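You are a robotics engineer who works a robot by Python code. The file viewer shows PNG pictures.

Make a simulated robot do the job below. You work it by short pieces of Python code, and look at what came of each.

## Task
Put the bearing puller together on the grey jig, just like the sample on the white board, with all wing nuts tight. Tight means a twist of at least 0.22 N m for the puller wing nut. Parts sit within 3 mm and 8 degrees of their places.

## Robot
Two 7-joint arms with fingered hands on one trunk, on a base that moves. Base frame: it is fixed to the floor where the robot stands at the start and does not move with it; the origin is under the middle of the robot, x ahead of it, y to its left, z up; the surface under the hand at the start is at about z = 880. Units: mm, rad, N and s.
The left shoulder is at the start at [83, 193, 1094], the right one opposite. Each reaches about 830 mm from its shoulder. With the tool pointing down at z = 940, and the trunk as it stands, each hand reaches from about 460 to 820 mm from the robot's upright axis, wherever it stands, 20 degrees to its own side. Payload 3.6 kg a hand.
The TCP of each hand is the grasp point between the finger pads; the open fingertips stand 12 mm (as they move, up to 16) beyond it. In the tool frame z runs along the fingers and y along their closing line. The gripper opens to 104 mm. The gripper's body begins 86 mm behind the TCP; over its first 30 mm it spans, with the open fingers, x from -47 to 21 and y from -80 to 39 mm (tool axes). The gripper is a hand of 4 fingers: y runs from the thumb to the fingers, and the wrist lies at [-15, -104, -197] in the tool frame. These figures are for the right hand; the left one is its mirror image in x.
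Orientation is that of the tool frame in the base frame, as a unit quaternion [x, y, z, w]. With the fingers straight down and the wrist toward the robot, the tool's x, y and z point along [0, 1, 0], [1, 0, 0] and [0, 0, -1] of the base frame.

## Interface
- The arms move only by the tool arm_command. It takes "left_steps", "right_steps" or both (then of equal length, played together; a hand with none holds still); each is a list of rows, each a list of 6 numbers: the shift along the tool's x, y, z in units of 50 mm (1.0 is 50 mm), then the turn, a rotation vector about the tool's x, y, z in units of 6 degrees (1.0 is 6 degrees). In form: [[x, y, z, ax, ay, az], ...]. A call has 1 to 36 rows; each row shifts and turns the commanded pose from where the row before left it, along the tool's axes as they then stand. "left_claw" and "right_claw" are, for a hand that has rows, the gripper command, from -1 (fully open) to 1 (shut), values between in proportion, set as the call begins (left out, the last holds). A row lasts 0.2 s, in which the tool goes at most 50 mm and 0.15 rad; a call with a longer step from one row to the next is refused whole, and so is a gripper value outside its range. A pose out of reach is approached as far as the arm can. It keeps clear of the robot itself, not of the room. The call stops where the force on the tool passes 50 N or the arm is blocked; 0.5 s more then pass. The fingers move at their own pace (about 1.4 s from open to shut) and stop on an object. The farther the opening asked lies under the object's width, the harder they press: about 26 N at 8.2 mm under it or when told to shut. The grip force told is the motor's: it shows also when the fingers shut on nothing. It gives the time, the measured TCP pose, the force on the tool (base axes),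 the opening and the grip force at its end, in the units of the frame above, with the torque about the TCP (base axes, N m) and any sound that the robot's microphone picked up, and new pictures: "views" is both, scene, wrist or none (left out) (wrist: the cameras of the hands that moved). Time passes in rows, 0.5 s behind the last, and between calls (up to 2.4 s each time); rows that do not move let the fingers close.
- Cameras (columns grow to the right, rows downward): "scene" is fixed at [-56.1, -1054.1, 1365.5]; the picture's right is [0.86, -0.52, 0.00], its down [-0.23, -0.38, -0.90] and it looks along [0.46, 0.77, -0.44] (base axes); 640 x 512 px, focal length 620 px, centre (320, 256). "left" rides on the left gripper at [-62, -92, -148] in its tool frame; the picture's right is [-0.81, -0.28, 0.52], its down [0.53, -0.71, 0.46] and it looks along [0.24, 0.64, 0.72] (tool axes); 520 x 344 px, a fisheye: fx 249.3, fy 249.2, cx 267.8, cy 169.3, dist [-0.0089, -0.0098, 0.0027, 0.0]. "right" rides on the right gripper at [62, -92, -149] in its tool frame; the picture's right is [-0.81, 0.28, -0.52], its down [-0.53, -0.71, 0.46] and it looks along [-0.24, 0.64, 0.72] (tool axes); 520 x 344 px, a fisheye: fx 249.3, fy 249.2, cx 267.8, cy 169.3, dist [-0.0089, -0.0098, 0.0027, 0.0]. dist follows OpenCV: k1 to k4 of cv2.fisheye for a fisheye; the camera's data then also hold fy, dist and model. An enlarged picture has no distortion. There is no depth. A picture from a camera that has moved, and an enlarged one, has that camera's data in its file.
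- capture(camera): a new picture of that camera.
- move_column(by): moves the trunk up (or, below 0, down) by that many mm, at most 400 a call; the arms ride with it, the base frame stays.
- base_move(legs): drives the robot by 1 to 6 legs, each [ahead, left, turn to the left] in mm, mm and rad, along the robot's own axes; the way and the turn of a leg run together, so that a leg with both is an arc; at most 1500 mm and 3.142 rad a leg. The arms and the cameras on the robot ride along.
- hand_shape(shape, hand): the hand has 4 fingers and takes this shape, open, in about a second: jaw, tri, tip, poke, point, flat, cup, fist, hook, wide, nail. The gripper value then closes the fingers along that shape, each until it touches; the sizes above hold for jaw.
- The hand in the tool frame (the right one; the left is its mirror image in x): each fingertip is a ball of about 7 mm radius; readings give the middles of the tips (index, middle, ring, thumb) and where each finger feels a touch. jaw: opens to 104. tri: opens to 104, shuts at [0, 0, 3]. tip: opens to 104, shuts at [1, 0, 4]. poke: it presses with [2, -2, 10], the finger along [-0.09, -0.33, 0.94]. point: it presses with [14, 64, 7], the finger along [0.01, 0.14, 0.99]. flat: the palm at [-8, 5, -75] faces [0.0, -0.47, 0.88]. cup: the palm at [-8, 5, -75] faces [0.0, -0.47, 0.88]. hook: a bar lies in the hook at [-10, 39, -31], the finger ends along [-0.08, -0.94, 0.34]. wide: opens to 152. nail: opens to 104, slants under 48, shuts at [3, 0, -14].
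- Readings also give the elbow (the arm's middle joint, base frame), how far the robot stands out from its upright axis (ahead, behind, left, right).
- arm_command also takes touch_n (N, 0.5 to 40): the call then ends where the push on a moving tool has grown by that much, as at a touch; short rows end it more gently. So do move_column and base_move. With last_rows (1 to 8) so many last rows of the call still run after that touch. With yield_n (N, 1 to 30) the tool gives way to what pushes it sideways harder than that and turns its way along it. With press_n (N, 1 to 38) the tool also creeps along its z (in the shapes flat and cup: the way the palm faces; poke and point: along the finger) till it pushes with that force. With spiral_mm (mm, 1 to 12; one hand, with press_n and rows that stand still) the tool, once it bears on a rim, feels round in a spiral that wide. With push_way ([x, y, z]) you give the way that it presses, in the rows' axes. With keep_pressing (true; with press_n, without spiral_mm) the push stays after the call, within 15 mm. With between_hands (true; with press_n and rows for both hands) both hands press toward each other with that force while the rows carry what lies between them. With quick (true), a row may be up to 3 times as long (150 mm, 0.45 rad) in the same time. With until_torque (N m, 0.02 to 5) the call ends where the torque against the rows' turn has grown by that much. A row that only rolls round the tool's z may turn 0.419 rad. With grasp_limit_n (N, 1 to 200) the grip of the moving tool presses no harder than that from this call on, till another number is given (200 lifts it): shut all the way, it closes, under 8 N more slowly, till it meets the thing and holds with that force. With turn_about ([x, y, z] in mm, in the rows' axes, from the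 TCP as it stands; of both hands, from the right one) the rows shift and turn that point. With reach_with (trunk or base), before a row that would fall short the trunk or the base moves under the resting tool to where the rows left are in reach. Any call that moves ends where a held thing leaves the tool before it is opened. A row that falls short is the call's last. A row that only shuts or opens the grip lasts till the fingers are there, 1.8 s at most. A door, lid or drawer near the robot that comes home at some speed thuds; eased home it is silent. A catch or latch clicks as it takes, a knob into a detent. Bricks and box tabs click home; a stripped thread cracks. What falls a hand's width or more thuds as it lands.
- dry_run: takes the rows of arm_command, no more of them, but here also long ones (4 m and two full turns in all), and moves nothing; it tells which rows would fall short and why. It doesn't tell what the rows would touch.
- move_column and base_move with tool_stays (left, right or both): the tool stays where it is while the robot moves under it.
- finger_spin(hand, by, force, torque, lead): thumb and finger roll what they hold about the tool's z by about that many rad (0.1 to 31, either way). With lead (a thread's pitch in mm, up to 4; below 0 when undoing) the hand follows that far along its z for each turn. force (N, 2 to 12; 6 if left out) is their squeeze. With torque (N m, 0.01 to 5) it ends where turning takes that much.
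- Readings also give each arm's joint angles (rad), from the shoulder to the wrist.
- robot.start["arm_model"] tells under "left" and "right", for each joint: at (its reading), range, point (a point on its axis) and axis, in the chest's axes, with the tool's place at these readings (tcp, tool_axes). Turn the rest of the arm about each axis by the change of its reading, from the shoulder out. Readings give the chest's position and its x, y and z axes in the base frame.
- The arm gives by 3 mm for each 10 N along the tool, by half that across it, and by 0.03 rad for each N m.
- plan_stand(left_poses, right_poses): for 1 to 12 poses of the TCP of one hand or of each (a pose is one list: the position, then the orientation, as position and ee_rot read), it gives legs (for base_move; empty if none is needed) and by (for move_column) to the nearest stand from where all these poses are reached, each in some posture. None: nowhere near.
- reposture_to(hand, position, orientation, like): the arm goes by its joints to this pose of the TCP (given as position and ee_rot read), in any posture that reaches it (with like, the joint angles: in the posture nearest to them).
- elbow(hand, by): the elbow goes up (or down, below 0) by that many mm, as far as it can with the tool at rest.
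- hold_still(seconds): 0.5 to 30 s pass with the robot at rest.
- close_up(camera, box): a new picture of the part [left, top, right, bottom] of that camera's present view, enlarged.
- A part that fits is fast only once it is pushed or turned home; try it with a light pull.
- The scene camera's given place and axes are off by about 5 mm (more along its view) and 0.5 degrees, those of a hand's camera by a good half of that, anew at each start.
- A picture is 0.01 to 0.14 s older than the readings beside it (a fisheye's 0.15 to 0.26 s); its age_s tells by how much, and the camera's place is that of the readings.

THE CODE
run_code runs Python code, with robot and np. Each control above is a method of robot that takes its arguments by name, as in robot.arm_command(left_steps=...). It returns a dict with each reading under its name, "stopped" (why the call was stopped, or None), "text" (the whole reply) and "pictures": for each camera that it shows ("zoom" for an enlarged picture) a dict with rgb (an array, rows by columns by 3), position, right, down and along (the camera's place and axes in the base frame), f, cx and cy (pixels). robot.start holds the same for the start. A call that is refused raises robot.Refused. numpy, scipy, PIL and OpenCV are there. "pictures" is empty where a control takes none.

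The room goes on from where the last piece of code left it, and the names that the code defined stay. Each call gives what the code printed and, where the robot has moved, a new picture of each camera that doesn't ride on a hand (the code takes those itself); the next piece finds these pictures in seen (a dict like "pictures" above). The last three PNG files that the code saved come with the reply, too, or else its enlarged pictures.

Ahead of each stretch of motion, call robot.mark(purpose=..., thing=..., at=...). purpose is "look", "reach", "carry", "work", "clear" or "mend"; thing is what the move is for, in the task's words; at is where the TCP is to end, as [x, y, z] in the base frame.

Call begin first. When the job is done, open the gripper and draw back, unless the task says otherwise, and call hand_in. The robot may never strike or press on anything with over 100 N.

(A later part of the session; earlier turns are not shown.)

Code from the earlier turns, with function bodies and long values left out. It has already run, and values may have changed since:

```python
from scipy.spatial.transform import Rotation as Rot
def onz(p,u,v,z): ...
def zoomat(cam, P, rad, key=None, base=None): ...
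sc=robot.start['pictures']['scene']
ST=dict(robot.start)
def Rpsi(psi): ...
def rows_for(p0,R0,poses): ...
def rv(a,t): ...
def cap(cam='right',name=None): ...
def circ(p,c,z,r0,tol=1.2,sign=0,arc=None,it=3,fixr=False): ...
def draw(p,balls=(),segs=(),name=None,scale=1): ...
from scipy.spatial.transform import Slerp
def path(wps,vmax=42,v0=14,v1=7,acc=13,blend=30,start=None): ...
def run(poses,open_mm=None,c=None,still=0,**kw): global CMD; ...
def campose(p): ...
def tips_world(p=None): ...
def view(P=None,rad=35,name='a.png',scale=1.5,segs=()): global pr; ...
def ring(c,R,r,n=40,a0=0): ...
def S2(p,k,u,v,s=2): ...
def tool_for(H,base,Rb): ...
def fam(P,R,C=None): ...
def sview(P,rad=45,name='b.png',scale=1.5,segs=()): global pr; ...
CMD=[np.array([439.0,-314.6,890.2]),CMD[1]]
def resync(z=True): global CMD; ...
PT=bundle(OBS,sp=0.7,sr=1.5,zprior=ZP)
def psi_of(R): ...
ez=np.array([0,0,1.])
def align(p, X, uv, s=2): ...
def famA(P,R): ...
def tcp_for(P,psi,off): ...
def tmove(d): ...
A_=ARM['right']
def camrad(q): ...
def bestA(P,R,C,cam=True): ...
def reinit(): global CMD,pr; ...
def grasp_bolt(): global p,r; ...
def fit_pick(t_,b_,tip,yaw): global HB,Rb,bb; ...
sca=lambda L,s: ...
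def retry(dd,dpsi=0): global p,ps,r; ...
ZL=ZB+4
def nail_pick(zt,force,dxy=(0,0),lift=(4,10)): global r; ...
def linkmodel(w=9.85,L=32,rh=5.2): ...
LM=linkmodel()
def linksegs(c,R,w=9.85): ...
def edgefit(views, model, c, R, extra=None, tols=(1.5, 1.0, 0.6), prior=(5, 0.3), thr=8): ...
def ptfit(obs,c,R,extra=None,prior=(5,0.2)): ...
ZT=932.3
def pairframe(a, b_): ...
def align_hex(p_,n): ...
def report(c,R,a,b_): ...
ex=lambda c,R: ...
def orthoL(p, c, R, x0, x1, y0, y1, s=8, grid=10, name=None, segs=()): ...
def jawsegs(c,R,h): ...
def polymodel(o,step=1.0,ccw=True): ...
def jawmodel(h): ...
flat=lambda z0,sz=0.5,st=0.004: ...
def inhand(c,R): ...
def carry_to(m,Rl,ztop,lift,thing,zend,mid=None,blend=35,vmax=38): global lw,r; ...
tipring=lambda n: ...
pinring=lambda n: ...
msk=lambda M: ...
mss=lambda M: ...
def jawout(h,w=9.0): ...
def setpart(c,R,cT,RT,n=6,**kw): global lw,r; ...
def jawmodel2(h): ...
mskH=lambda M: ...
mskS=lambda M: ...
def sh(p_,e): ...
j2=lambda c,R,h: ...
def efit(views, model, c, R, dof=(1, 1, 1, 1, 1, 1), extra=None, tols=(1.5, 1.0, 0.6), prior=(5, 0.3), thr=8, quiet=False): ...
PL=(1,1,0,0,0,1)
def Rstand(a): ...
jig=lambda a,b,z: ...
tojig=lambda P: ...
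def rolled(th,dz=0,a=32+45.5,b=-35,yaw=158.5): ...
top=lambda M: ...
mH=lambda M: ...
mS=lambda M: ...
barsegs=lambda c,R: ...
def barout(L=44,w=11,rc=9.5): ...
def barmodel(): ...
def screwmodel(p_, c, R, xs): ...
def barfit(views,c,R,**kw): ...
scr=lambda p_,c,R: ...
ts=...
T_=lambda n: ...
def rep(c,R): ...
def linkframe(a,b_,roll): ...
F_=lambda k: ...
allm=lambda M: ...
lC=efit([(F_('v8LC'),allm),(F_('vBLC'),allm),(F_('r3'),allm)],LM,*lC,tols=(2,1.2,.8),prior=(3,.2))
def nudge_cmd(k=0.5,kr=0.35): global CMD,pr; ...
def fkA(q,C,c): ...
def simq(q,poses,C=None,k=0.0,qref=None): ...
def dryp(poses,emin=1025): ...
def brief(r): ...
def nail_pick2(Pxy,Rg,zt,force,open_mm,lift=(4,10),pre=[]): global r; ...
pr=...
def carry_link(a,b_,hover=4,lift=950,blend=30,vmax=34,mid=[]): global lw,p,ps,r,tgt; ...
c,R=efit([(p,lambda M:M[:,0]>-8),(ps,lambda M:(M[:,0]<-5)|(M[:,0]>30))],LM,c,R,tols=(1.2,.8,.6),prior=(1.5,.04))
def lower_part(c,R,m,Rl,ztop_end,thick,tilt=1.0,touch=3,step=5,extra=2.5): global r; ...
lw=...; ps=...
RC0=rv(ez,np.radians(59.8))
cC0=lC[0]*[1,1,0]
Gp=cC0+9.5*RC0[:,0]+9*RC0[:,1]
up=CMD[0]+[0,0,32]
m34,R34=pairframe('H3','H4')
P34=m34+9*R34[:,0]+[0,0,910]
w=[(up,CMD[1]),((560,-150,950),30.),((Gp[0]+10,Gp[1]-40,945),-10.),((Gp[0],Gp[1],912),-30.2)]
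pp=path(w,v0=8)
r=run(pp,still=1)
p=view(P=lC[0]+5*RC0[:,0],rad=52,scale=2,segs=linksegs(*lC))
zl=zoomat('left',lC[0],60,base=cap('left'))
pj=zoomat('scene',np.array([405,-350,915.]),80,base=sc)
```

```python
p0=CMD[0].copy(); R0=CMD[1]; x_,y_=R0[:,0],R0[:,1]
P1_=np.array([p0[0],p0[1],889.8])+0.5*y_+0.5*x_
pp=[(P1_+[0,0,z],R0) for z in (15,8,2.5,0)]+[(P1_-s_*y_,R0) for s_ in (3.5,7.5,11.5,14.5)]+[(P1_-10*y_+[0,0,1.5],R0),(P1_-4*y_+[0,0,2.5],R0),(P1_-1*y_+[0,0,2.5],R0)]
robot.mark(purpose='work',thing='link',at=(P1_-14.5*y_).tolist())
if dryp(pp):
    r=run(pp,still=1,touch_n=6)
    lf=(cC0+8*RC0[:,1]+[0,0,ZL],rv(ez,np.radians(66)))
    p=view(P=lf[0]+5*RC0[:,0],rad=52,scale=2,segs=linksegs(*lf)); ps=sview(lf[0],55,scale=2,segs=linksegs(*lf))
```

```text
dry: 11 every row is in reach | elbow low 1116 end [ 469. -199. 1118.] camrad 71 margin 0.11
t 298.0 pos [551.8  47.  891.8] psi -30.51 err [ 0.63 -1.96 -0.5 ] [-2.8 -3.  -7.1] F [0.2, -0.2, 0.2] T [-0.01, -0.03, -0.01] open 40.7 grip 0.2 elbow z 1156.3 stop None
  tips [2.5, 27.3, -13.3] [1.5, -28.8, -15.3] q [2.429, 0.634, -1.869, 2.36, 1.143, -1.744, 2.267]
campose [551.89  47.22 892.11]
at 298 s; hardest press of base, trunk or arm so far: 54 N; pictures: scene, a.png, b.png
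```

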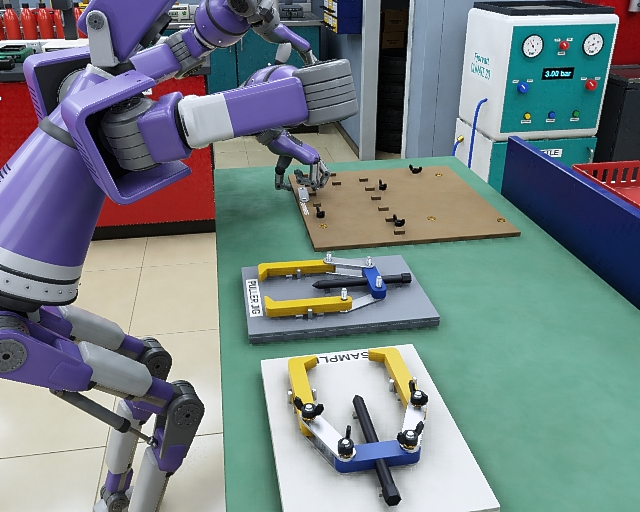

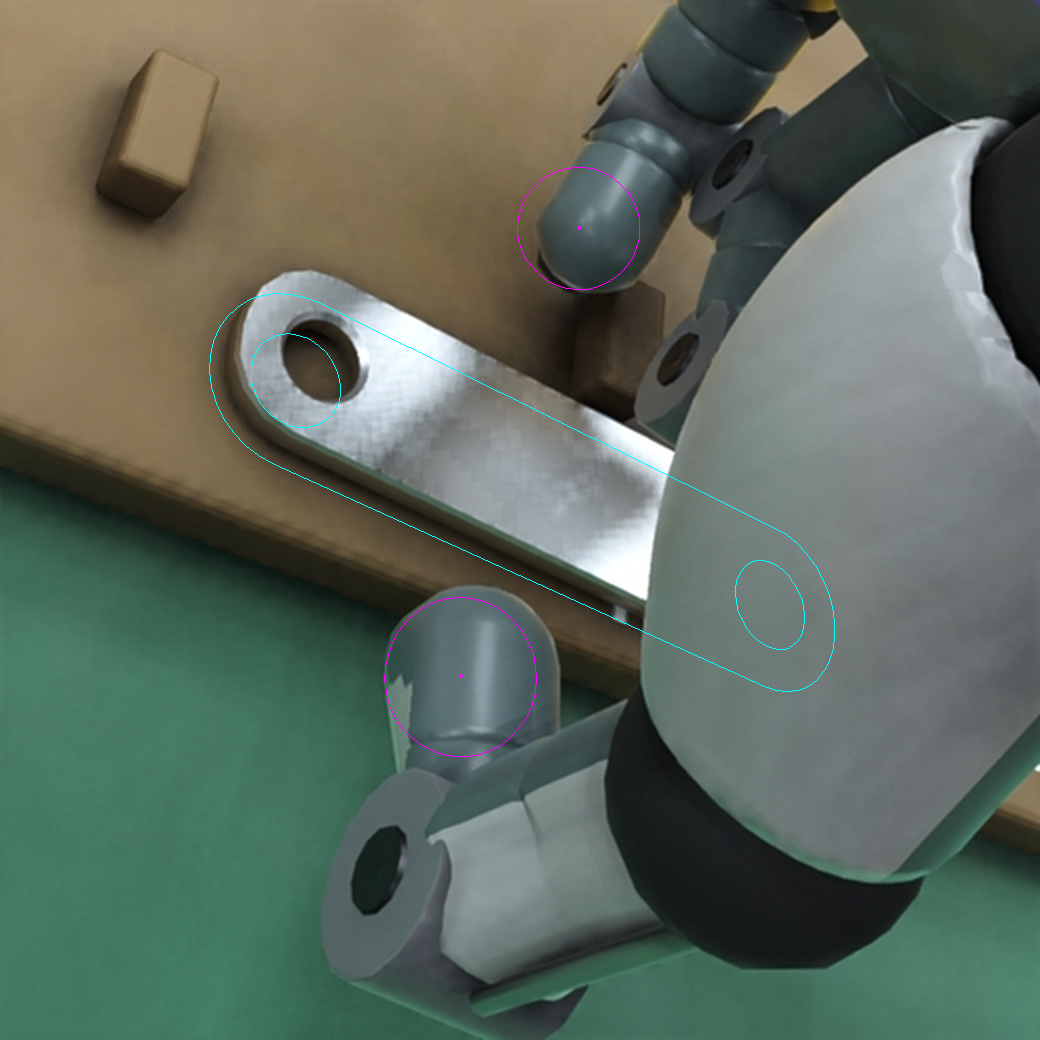

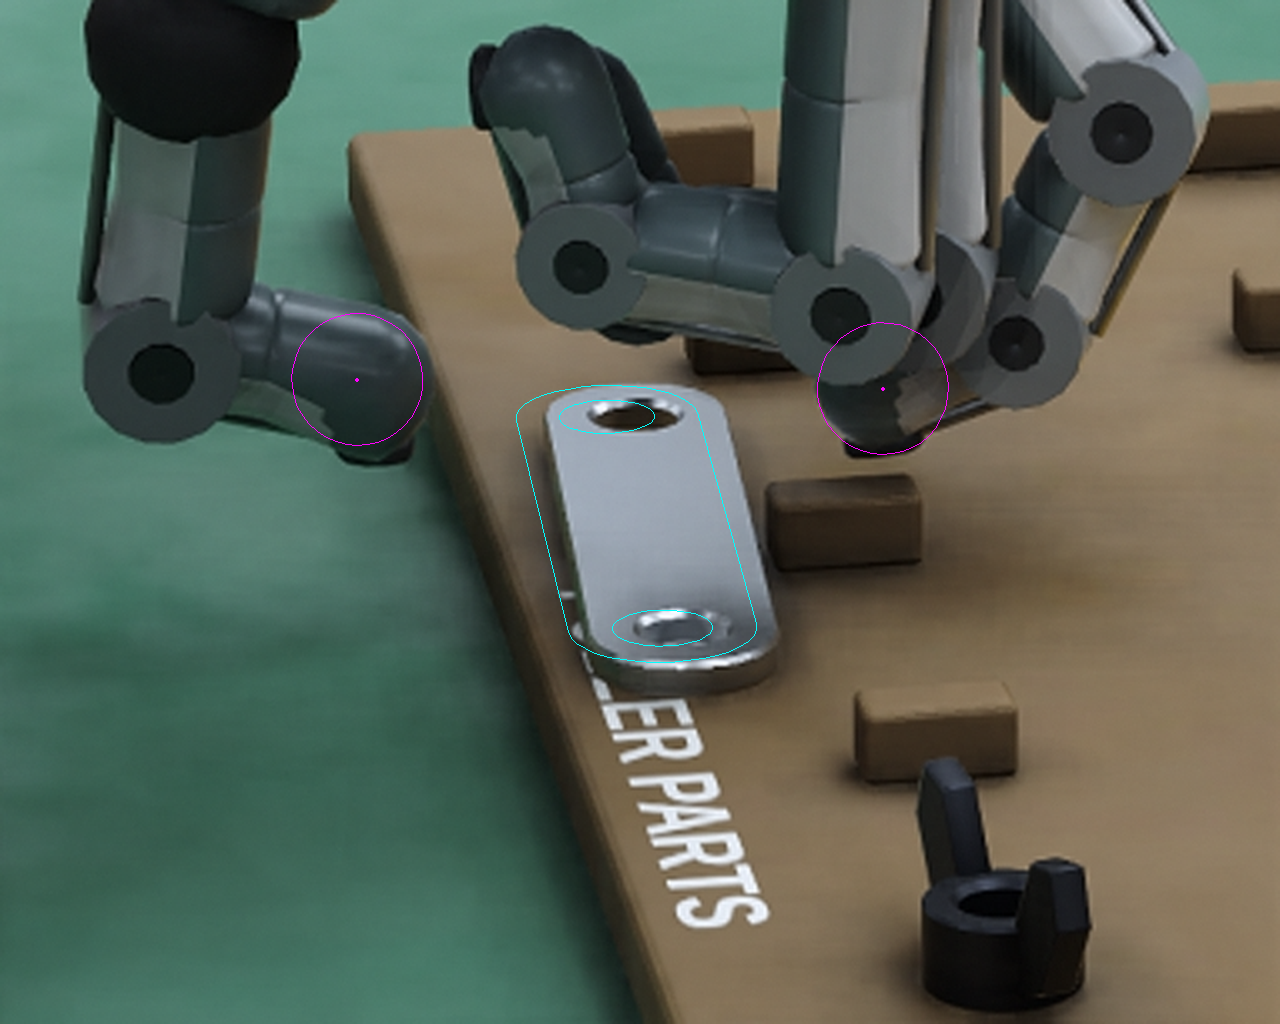

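```python
c,R=ptfit([S2(p,(32,0,0),324,358),S2(ps,(32,0,0),635,415),S2(ps,(-32,0,0),683,627)],*lf,extra=lambda c,R:[(c[2]-ZL)/.1,R[2,0]/.001,R[2,1]/.001])
c,R=efit([(p,lambda M:M[:,0]>-8)],LM,c*[1,1,0]+[0,0,ZL],rv(ez,np.arctan2(R[1,0],R[0,0])),dof=PL,tols=(2,1.2,.6)); H=inhand(c,R)
Ro=rv(ez,np.radians(59.4)); blk=[cC0+Ro@np.array([x,y,898.8]) for x,y in ((1.3,-8),(3.4,-20.2),(-3.5,-21.3))]
print([(R.T@(b_-c)).round(1) for b_ in blk]); print([(R.T@(onz(p,u/2,v/2,898.8)-c)).round(1) for u,v in ((606,377),(650,285))])
yw=np.degrees(np.arctan2(R[1,0],R[0,0])); P_,R_=campose(pr); d=R_.T@(c+9.5*R[:,0]-P_); print(d,yw); lk=(c,R)
```

```text
fit [550.67  36.06 894.86] yaw 65.18 pitch 0.0 roll 0.0 med 0.10 [73]
in hand [-10.25   4.6   -2.7 ] [  3.66   2.78 -97.38]
[array([  2. , -12.3,   3.9]), array([  2.9, -24.7,   3.9]), array([ -4.1, -25.1,   3.9])]
[array([ -0.4, -11.8,   3.9]), array([ -4.5, -27.1,   3.9])]
[-0.8   3.68 -2.73] 65.18272374277612
at 298 s; hardest press of base, trunk or arm so far: 54 N; pictures: none, as the robot has not moved
```

```python
d=R_.T@(c+10.5*R[:,0]-P_); G=tmove((d[0],d[1]+0.5,0)); Rg=Rpsi(yw-90)
robot.mark(purpose='reach',thing='link',at=[float(G[0]),float(G[1]),883.6])
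if nail_pick2(G,Rg,883.6,7,31):
    pr=cap('right'); P_,R_=campose(pr); lw=(P_+R_@np.array([-10.3,-0.6,-10.2]),R_@np.diag([1.,-1,-1]))
    p=view(P=lw[0]+12*lw[1][:,0],rad=38,scale=2,segs=linksegs(*lw)); ps=sview(lw[0],50,scale=2,segs=linksegs(*lw))
```

```text
dry: 7 every row is in reach | elbow low 1150 end [ 461. -203. 1151.] camrad 60 margin 0.14
t 300.0 pos [555.1  48.5 883.4] psi -24.91 err [0.3  1.42 3.8 ] [ 0.6  2.8 -1.6] F [-1.3, 0.6, 3.0] T [-0.04, -0.02, 0.01] open 30.8 grip 0.1 elbow z 1148.4 stop stopped in row 7 (right hand): the force on the tool changed by as much as was asked; the commanded pose now lies on the row's line, as far along as the tool got
  tips [3.2, 22.2, -14.4] [1.7, -22.9, -14.9] q [2.412, 0.672, -1.885, 2.372, 1.073, -1.684, 2.171]
   right_touch : [[6.4, 17.5, -6.6], None, None, None]
t 301.5 pos [554.8  48.2 883.5] psi -24.91 err [-0.    1.12  0.1 ] [-0.5  4.4 -1.6] F [-1.0, -0.4, 4.5] T [0.04, -0.01, 0.03] open 14.9 grip 7.4 elbow z 1148.4 stop None
  tips [3.4, 14.2, -13.7] [2.2, -16.3, -15.0] q [2.412, 0.674, -1.885, 2.372, 1.075, -1.684, 2.169]
   right_touch : [[0.8, 9.4, -9.0], None, None, [1.4, -10.7, -8.9]]
t 302.4 pos [554.9  48.  892.8] psi -25.07 err [ 0.1   0.92 -0.7 ] [ 2.3  3.8 -4.3] F [0.3, 0.5, 0.1] T [-0.01, -0.01, -0.05] open 14.2 grip 6.6 elbow z 1156.9 stop None
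  tips [2.7, 14.4, -12.1] [2.2, -17.8, -15.3] q [2.428, 0.677, -1.864, 2.372, 1.103, -1.695, 2.159]
   right_touch : [[-0.4, 8.8, -9.4], None, None, [-0.6, -10.5, -7.4]]
campose [554.96  46.78 892.5 ]
at 302 s; hardest press of base, trunk or arm so far: 54 N; pictures: scene, a.png, b.png
```

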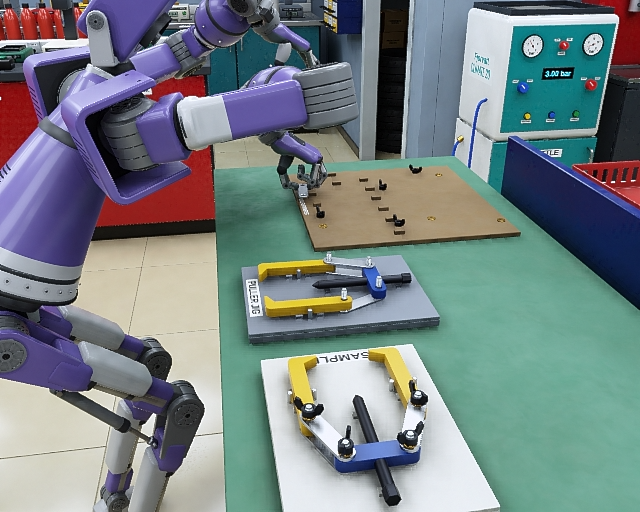

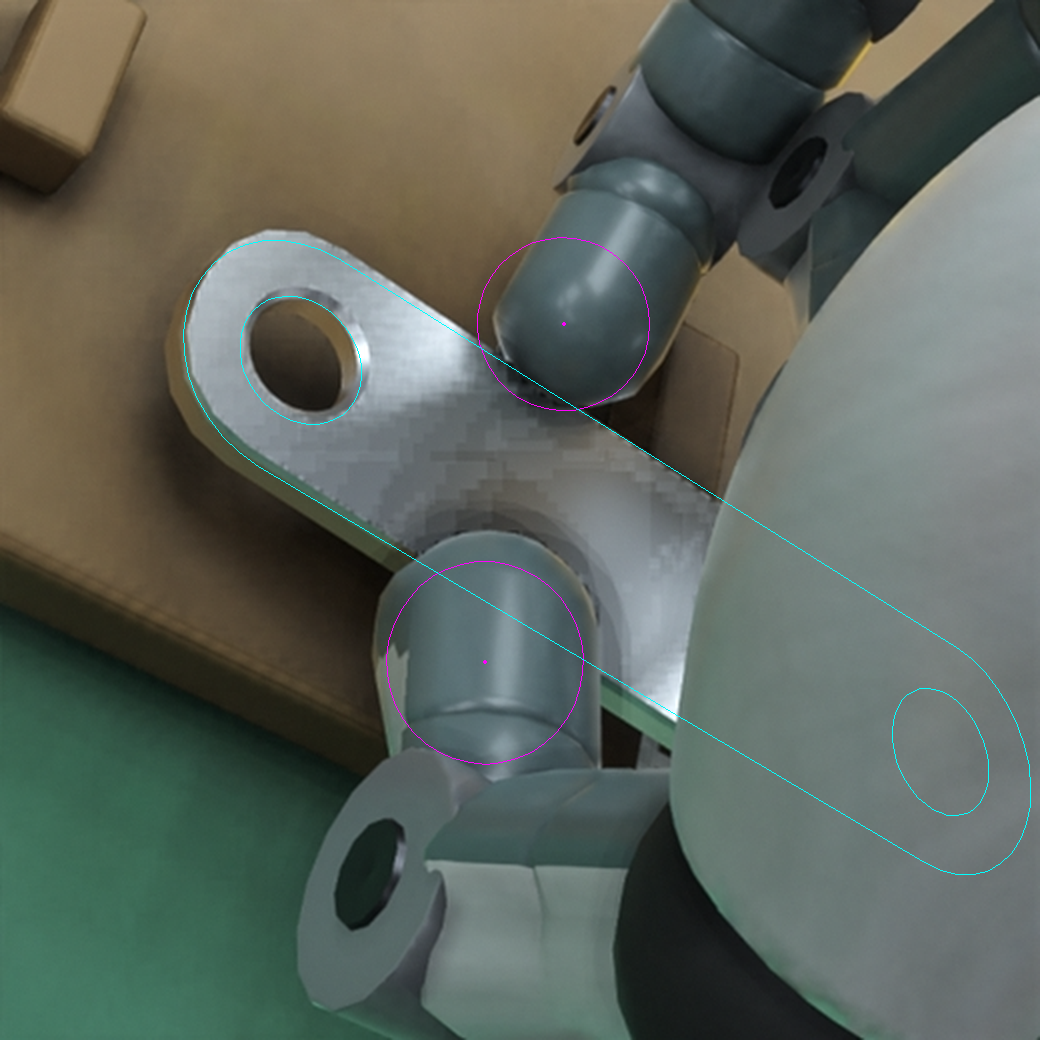

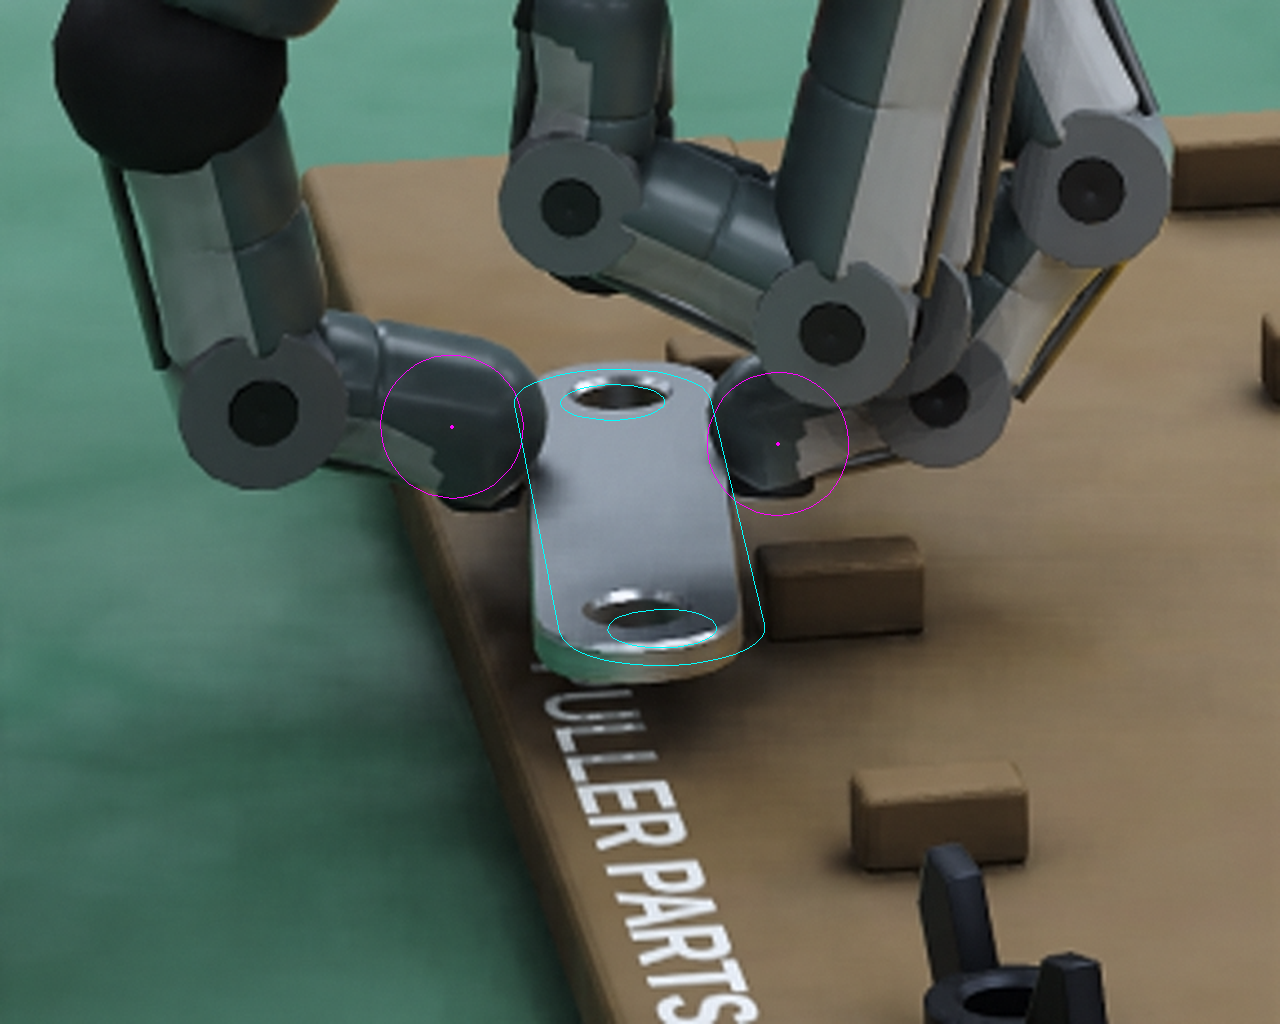

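```python
c,R=ptfit([S2(p,(32,0,0),309,348),S2(ps,(-32,0,0),638,609),S2(ps,(32,0,0),621,393)],*lw,prior=(2,.05))
c,R=efit([(p,lambda M:M[:,0]>17),(ps,lambda M:M[:,0]<-2)],LM,c,R,tols=(1.5,1,.6),prior=(1.5,.04)); HL=inhand(c,R)
for a,b_,mid in (('H4','H3',[((560,-130,940),10.)]),('H3','H4',[((570,-130,940),-40.),((480,-330,940),-70.)])):
    m_,Rl_=pairframe(a,b_); Pt,Rt=tool_for(HL,m_+[0,0,ZT+8],Rl_)
    pp=path([((CMD[0][0]+5,CMD[0][1],925),CMD[1])]+mid+[((Pt[0],Pt[1],941),Rt),(Pt,Rt)],vmax=36,v0=8,v1=5,acc=9)
    dryp(pp+[(Pt-[0,0,22],Rt)]); print(simq(ST['right_joint angles'],pp)[-1][0].round(2))
```

```text
fit [549.36  38.05 903.99] yaw 62.20 pitch -1.5 roll -0.2 med 0.10 [53, 56]
in hand [-10.3   -1.41 -11.47] [ -5.69 -24.54  47.91]
dry: 24 every row is in reach | elbow low 1048 end [ 178. -351. 1064.] camrad 48 margin -0.13
[ 2.66  1.78 -1.8   1.27  1.99 -2.12 -1.92]
dry: 20 every row is in reach | elbow low 1024 end [  98. -328. 1025.] camrad 68 margin 0.10
[ 2.65  2.07 -1.75  2.21  0.86 -1.88  1.43]
at 302 s; hardest press of base, trunk or arm so far: 54 N; pictures: scene
```

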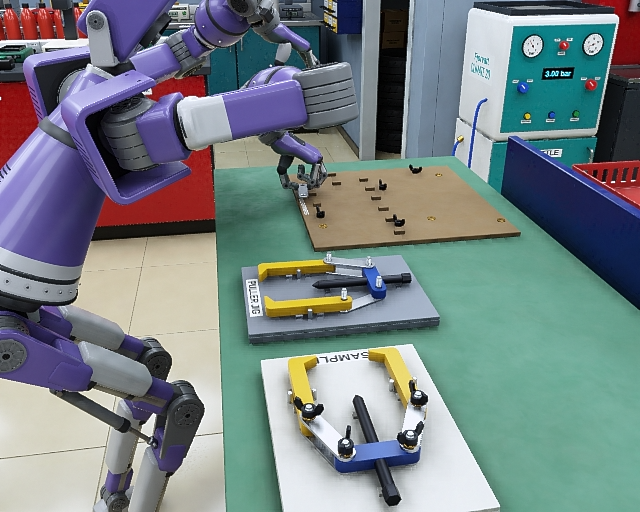

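```python
tgt=(m_,Rl_)
robot.mark(purpose='carry',thing='link',at=(Pt-[0,0,21]).tolist())
r=run(pp,still=2); lw=(CMD[0]+Rt@HL[0],Rt@HL[1])
ps=sview(m_+[0,0,932],50,scale=2,segs=linksegs(*lw)+ts)
p=view(P=m_+[0,0,935]+22*Rl_[:,0]+8*Rl_[:,1],rad=52,scale=2,segs=linksegs(*lw)+ts)
```

```text
t 306.7 pos [ 406.8 -409.   927.4] psi -83.57 err [-0.28 -0.43 -1.68] [-2.5  0.2  1.7] F [-0.9, 0.7, -1.1] T [0.0, 0.02, 0.0] open 14.2 grip 7.2 elbow z 1063.2 stop None
  tips [2.7, 14.4, -12.1] [3.1, -15.9, -15.2] q [2.372, 2.058, -1.592, 2.213, 0.935, -1.765, 1.527]
   right_mean force : [0.22, -0.43, -0.63]
   right_touch : [[-0.2, 9.1, -7.9], None, None, [-0.5, -11.1, -7.9]]
campose [ 407.42 -408.53  928.64]
at 307 s; hardest press of base, trunk or arm so far: 54 N; pictures: scene, b.png, a.png
```

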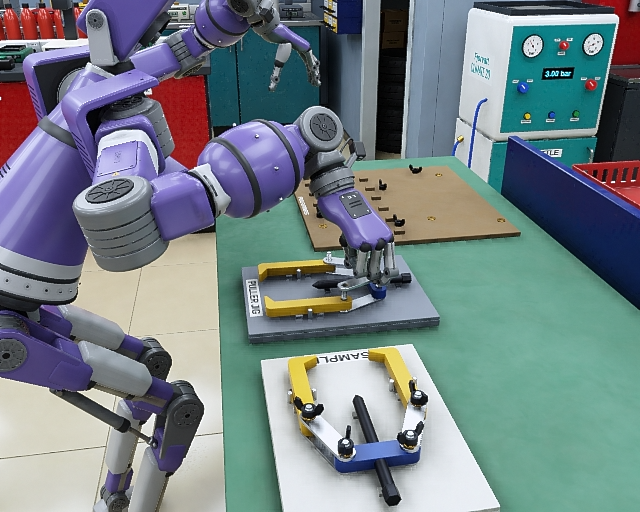

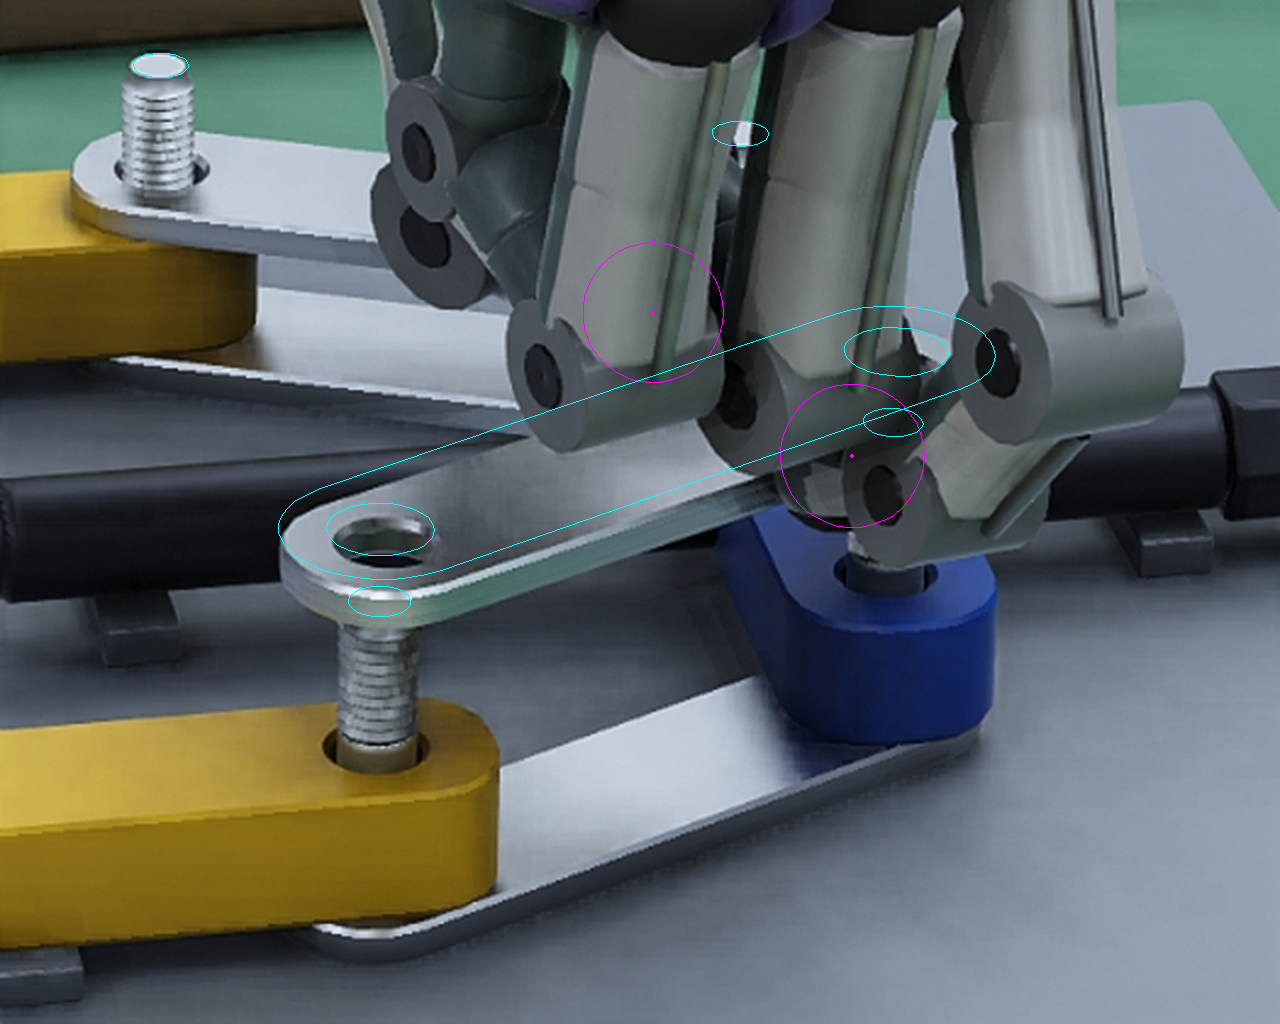

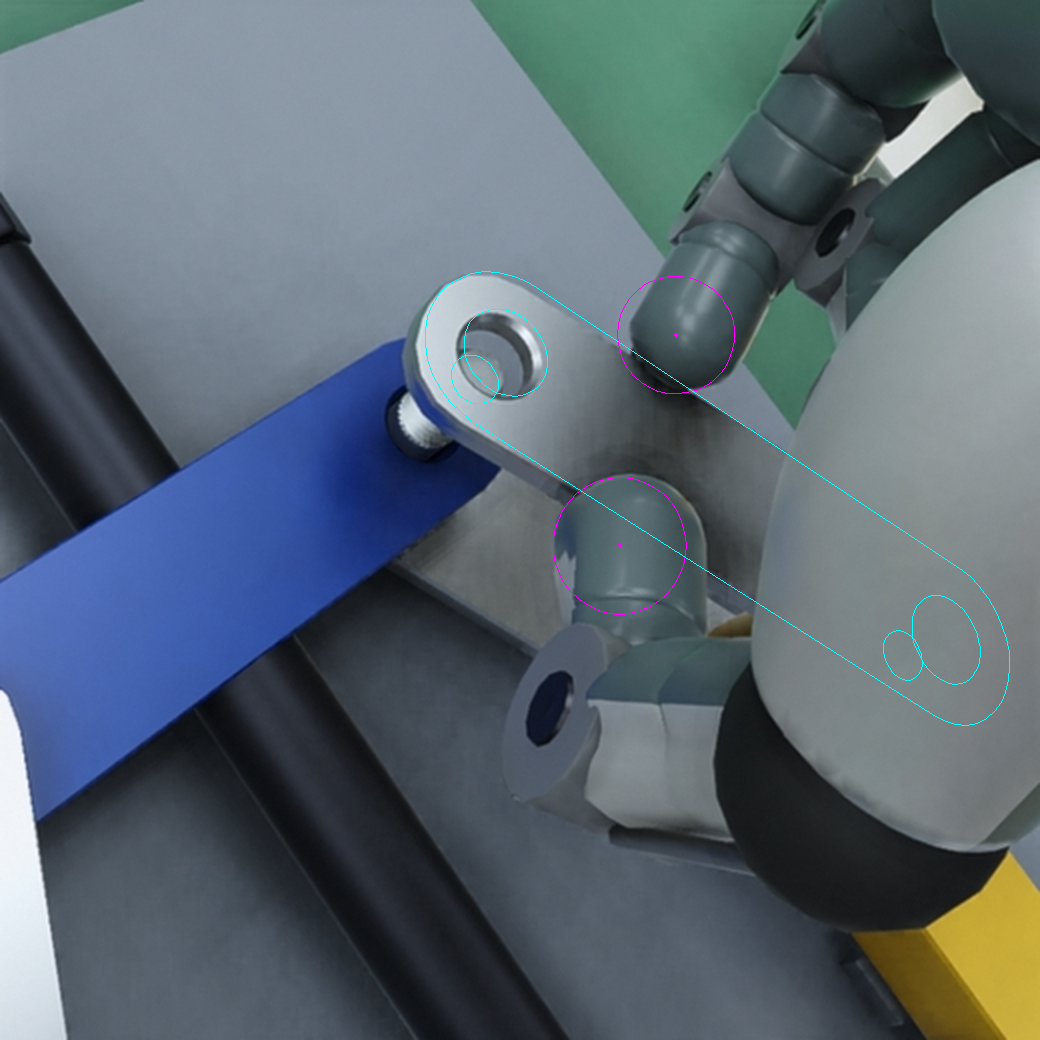

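```python
pH,e=align(p,T_('H3'),(475,376)); print(e)
c,R=ptfit([S2(pH,(32,0,0),499,355),S2(ps,(-32,0,0),386,543)],*lw,prior=(3,.03))
c,R=efit([(pH,lambda M:M[:,0]>-8),(ps,lambda M:(M[:,0]<-18)|((M[:,0]<5)&(M[:,1]<0)))],LM,c,R,tols=(1.2,.8,.6),prior=(1.5,.03)); report(c,R,'H3','H4'); H=inhand(c,R)
if np.linalg.norm((c-tgt[0])[:2])<3:
    lower_part(c,R,*tgt,919.6,4,tilt=0.7,touch=2,step=4,extra=2)
    lw=(tgt[0]+[0,0,919.6],tgt[1]); ps=sview(tgt[0]+[0,0,925],50,scale=2,segs=linksegs(*lw)+ts); p=view(P=m_+[0,0,925]+22*Rl_[:,0],rad=40,scale=1.5,segs=linksegs(*lw)+ts)
```

```text
[-0.22  0.27 -0.14]
fit [ 396.44 -408.93  938.89] yaw 4.52 pitch -0.9 roll -0.5 med 0.09 [65, 59]
H3 hole bottom - tip [-0.04 -0.06  2.09]
H4 hole bottom - tip [-0.03 -1.11  3.09]
in hand [-10.68  -0.85 -10.53] [-11.79 -41.85  32.16]
dry: 10 every row is in reach | elbow low 1064 end [  90. -331. 1065.] camrad 59 margin 0.24
t 309.1 pos [ 407.8 -407.7  910.5] psi -84.72 err [0.63 0.43 2.6 ] [-3.3  7.1 -1.7] F [0.9, -0.1, -0.1] T [-0.01, 0.02, -0.01] open 14.0 grip 6.9 elbow z 1066.8 stop stopped in row 9 (right hand): the force on the tool changed by as much as was asked; the commanded pose now lies on the row's line, as far along as the tool got
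  tips [2.7, 14.4, -12.1] [2.2, -16.3, -13.6] q [2.349, 2.065, -1.641, 2.215, 0.915, -1.719, 1.578]
   right_touch : [[-0.4, 8.8, -7.9], None, None, [-1.6, -10.7, -8.3]]
left to go 0.5957823962628481
campose [ 406.   -407.57  909.82]
at 309 s; hardest press of base, trunk or arm so far: 54 N; pictures: scene, b.png, a.png
```

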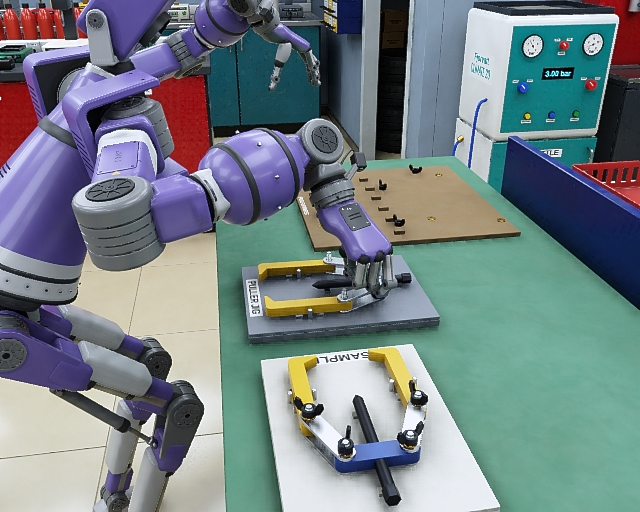

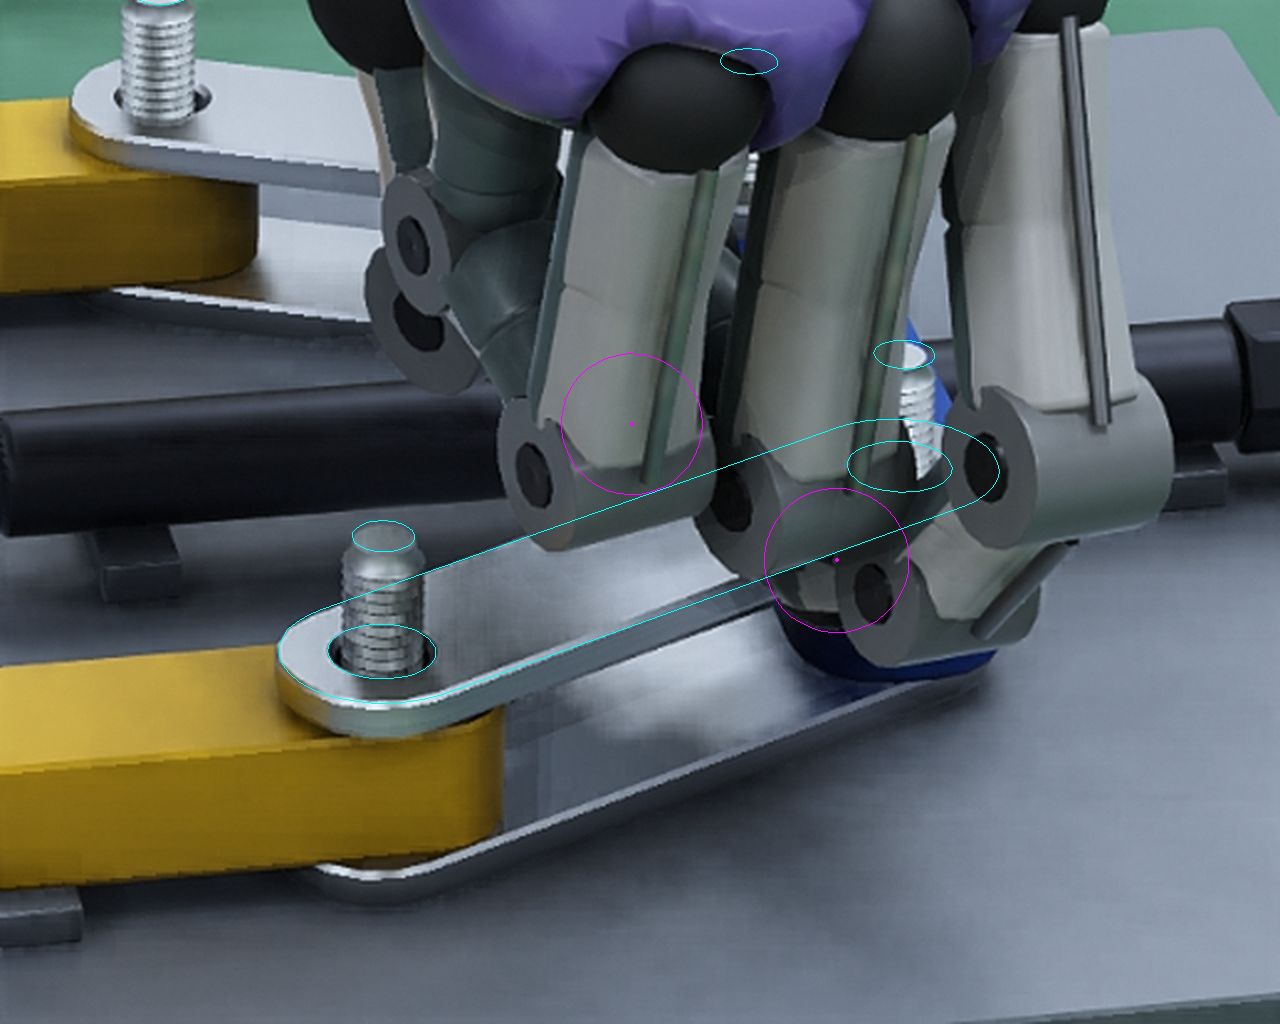

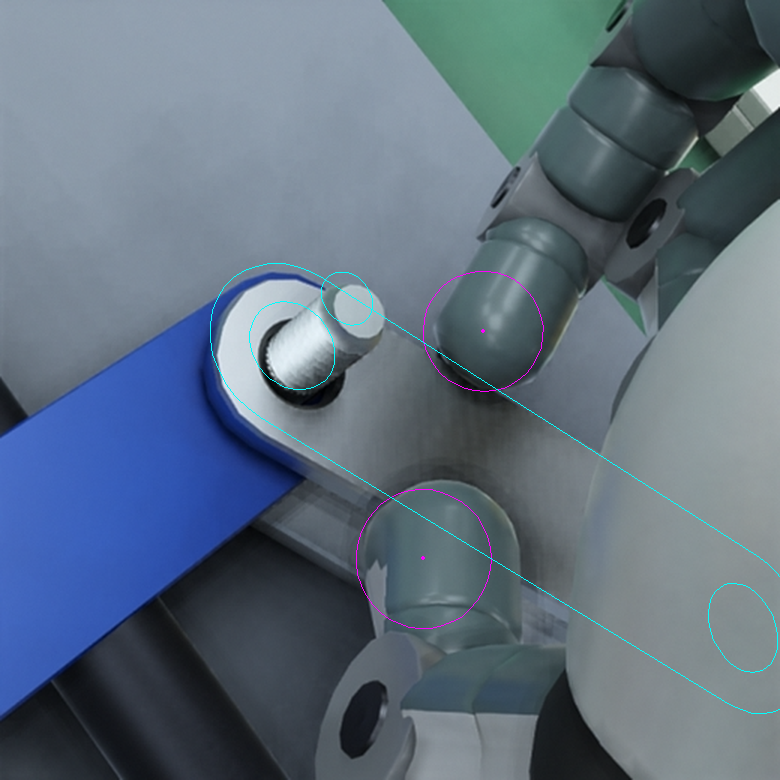

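```python
def dryp(poses,emin=1025):
    r_=robot.dry_run(right_steps=rows_for(CMD[0],CMD[1],poses[:36])); t=r_['text'].split('\n')[0]
    o=simq(ST['right_joint angles'],poses); ze=min(x[1][2] for x in o); q=o[-1][0]
    clr=min(x[1][2]-(emin if x[1][0]>175 else 975) for x in o)
    print('dry:',len(poses),t[:260],'| elbow low %d clear %d end'%(ze,clr),o[-1][1].round(),'camrad %d'%camrad(q),'margin %.2f'%min(min((x[0]-A_.lo).min(),(A_.hi-x[0]).min()) for x in o))
    return t.startswith('every') and clr>0
NC=np.array([2.3,-0.7,0])
def wring(c,R=np.eye(3)): return [ring(c,R,8),ring(c,R,4.3)]
def to_washer(n,psi,mid=[],release=None,up=28,hz=896):
    global r,p,wc
    G=tcp_for(PT[n],psi,NC); U=CMD[0]+[0,0,up]
    v=(G-U)[:2]; v/=np.linalg.norm(v)
    pp=path([(U,CMD[1])]+mid+[((G[0]-25*v[0],G[1]-25*v[1],928),psi),((G[0],G[1],hz),psi)],v0=8,v1=6)
    if not dryp(pp+[(np.array([G[0],G[1],882]),Rpsi(psi))]): return False
    if release:
        robot.mark(purpose='clear',thing=release,at=U.tolist()); r=run([],open_mm=27,still=1)
    robot.mark(purpose='reach',thing='washer',at=[float(G[0]),float(G[1]),883.6])
    r=run(pp,still=1); nudge_cmd(0.8)
    p=zoomat('right',PT[n],24,base=pr); c,e=circ(p,PT[n],892.4,8,tol=3.0,it=4); c2,e2=circ(p,c,892.4,4.4,tol=1.0); print(c,e,c2,e2)
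    wc=c[:3]; tw=tips_world(); draw(p,[(tw[0],7),(tw[3],7)],wring(wc),name='a.png',scale=1.5); return True
to_washer('W3',-20,mid=[((560,-380,945),-50.)],release='link')
pj=zoomat('scene',np.array([405,-360,915.]),80,base=sc); draw(pj,(),ts,name='c.png',scale=1.5)
```

```text
dry: 16 every row is in reach | elbow low 1066 clear 62 end [ 418. -266. 1094.] camrad 78 margin 0.22
t 310.4 pos [ 407.8 -407.7  910.7] psi -84.61 err [0.63 0.43 0.2 ] [-3.3  5.1  0.3] F [0.2, -0.5, -0.1] T [-0.04, 0.01, 0.0] open 27.2 grip 0.0 elbow z 1066.8 stop None
  tips [1.9, 21.3, -13.8] [1.7, -22.1, -14.6] q [2.349, 2.065, -1.639, 2.215, 0.915, -1.719, 1.578]
   right_mean force : [0.05, -0.13, -0.25]
t 313.8 pos [ 809.2 -279.7  895.7] psi -20.11 err [-1.26  1.94 -0.3 ] [-5.1  3.8 -1.9] F [-0.2, 0.2, -0.6] T [-0.02, 0.02, -0.03] open 27.2 grip 0.1 elbow z 1098.1 stop None
  tips [1.9, 21.3, -13.8] [1.7, -22.1, -14.6] q [2.171, 0.932, -1.62, 1.026, 1.257, -0.993, 0.583]
[ 811.98 -278.41  892.4     7.98] 0.06536101451465548 [ 811.88 -278.32  892.4     4.4 ] 0.024267277278782196
at 314 s; hardest press of base, trunk or arm so far: 54 N; pictures: scene, a.png, c.png
```

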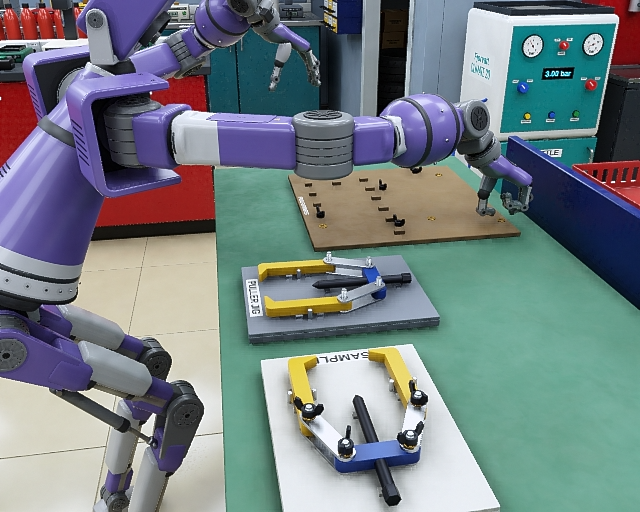

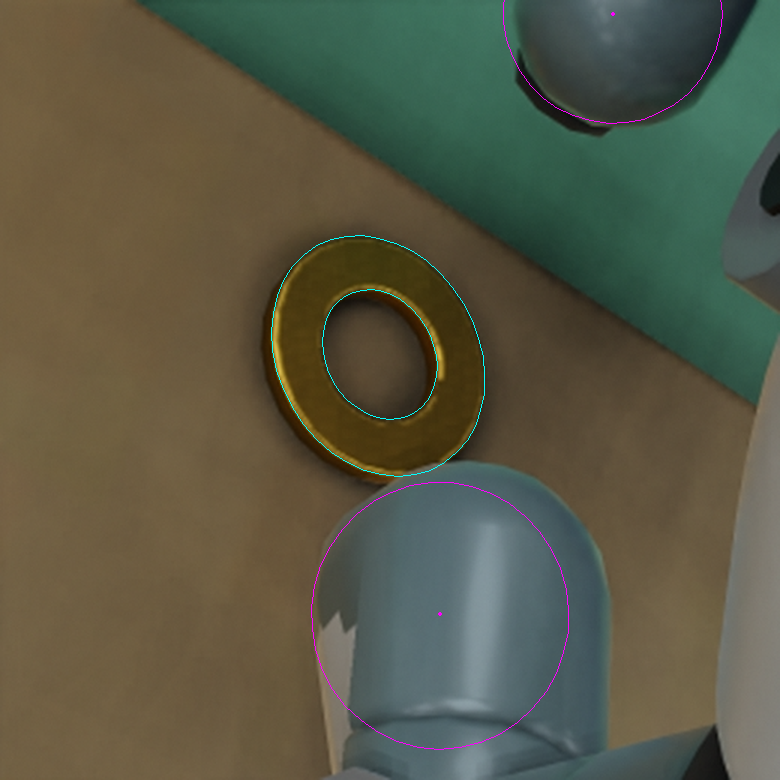

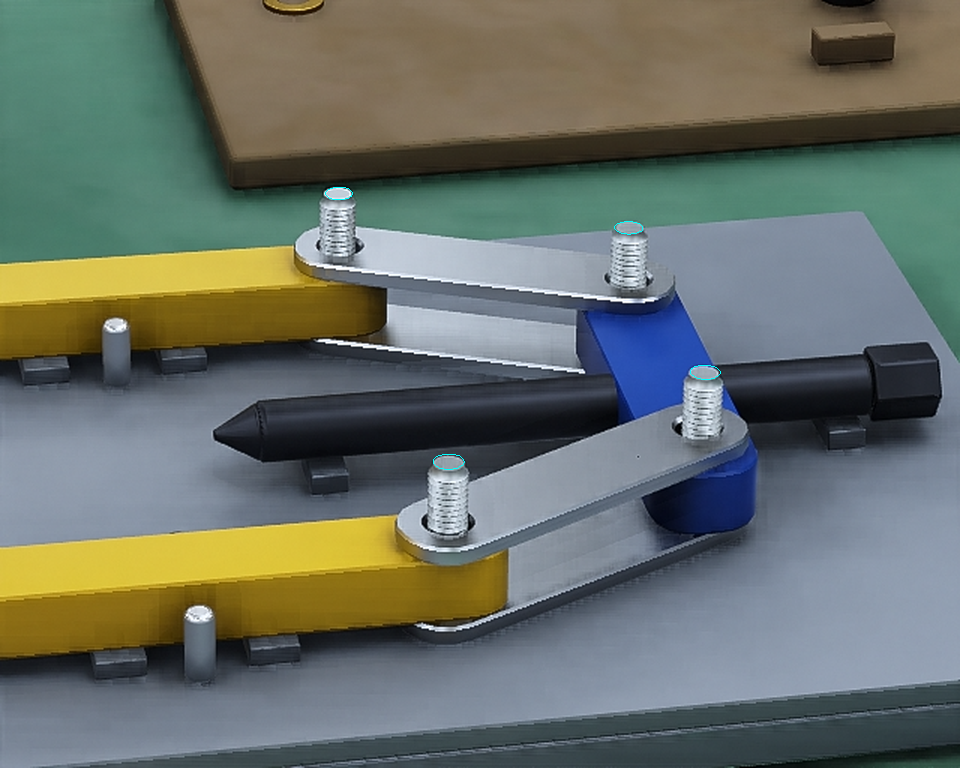

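```python
def pick_washer(open_mm=21,force=5):
    global p,ps,HW
    P_,R_=campose(pr); d=R_.T@(wc-P_)-NC; print('offset',d[:2])
    if np.abs(d[:2]).max()>5: return False
    G=tmove((d[0],d[1],0))
    if not nail_pick2(G,Rpsi(psi_of(CMD[1])),883.6,force,open_mm,lift=(3,8)): return False
    return True
def see_washer(rad=17):
    global p,pr,ps
    pr=cap('right'); P_,R_=campose(pr); c=P_+R_@HW
    p=view(P=c,rad=rad,scale=1.7,segs=wring(c)); ps=sview(c,28,scale=1.4,segs=wring(c)); return c
HW=np.array([2.3,-0.7,-8.4])
if pick_washer(): c=see_washer()
```

```text
offset [-0.07  2.47]
dry: 8 every row is in reach | elbow low 1091 clear 66 end [ 420. -264. 1091.] camrad 78 margin 0.80
t 316.1 pos [ 812.6 -283.1  882.3] psi -20.20 err [ 0.71 -2.02  2.7 ] [ 1.8 -6.1 -3.2] F [0.2, 0.2, 0.7] T [0.01, 0.04, 0.02] open 20.1 grip 0.2 elbow z 1090.2 stop stopped in row 8 (right hand): the force on the tool changed by as much as was asked; the commanded pose now lies on the row's line, as far along as the tool got
  tips [3.5, 17.8, -12.6] [2.6, -18.1, -15.3] q [2.138, 0.925, -1.611, 1.0, 1.26, -0.96, 0.576]
   right_touch : [None, None, None, [1.6, -18.2, -6.6]]
t 317.2 pos [ 812.3 -283.   882. ] psi -20.20 err [ 0.41 -1.92 -0.3 ] [ 3.4 -4.9 -3.2] F [0.5, -0.1, 3.4] T [0.01, 0.03, 0.01] open 17.7 grip 0.1 elbow z 1090.2 stop None
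  tips [3.5, 17.8, -12.6] [2.5, -11.2, -14.9] q [2.136, 0.925, -1.609, 1.002, 1.258, -0.958, 0.578]
   right_touch : [[-1.9, 12.9, -6.6], None, None, [2.4, -11.5, -8.4]]
t 317.9 pos [ 813.6 -282.2  881.5] psi -20.20 err [ 1.71 -1.12 -0.5 ] [ 1.8 -6.1 -3.2] F [3.3, -0.7, 1.1] T [0.03, 0.01, 0.03] open 16.4 grip 5.2 elbow z 1091.8 stop None
  tips [3.0, 17.5, -13.6] [3.0, -11.1, -16.2] q [2.136, 0.925, -1.609, 0.998, 1.258, -0.958, 0.576]
   right_touch : [[-1.6, 11.4, -7.7], None, None, None]
t 319.1 pos [ 812.4 -282.1  888. ] psi -20.20 err [ 0.51 -1.02 -1.5 ] [ 1.8 -6.1 -3.2] F [-0.9, -0.4, 0.4] T [0.03, 0.01, -0.01] open 3.4 grip 0.1 elbow z 1092.8 stop stopped in row 3 (right hand): the held thing left the tool; the commanded pose is now the measured one
  tips [3.7, 9.3, -13.1] [1.7, -9.0, -14.3] q [2.145, 0.927, -1.602, 1.002, 1.258, -0.972, 0.572]
campose [ 811.74 -280.69  887.52]
at 319 s; hardest press of base, trunk or arm so far: 54 N; pictures: scene, a.png, b.png
```

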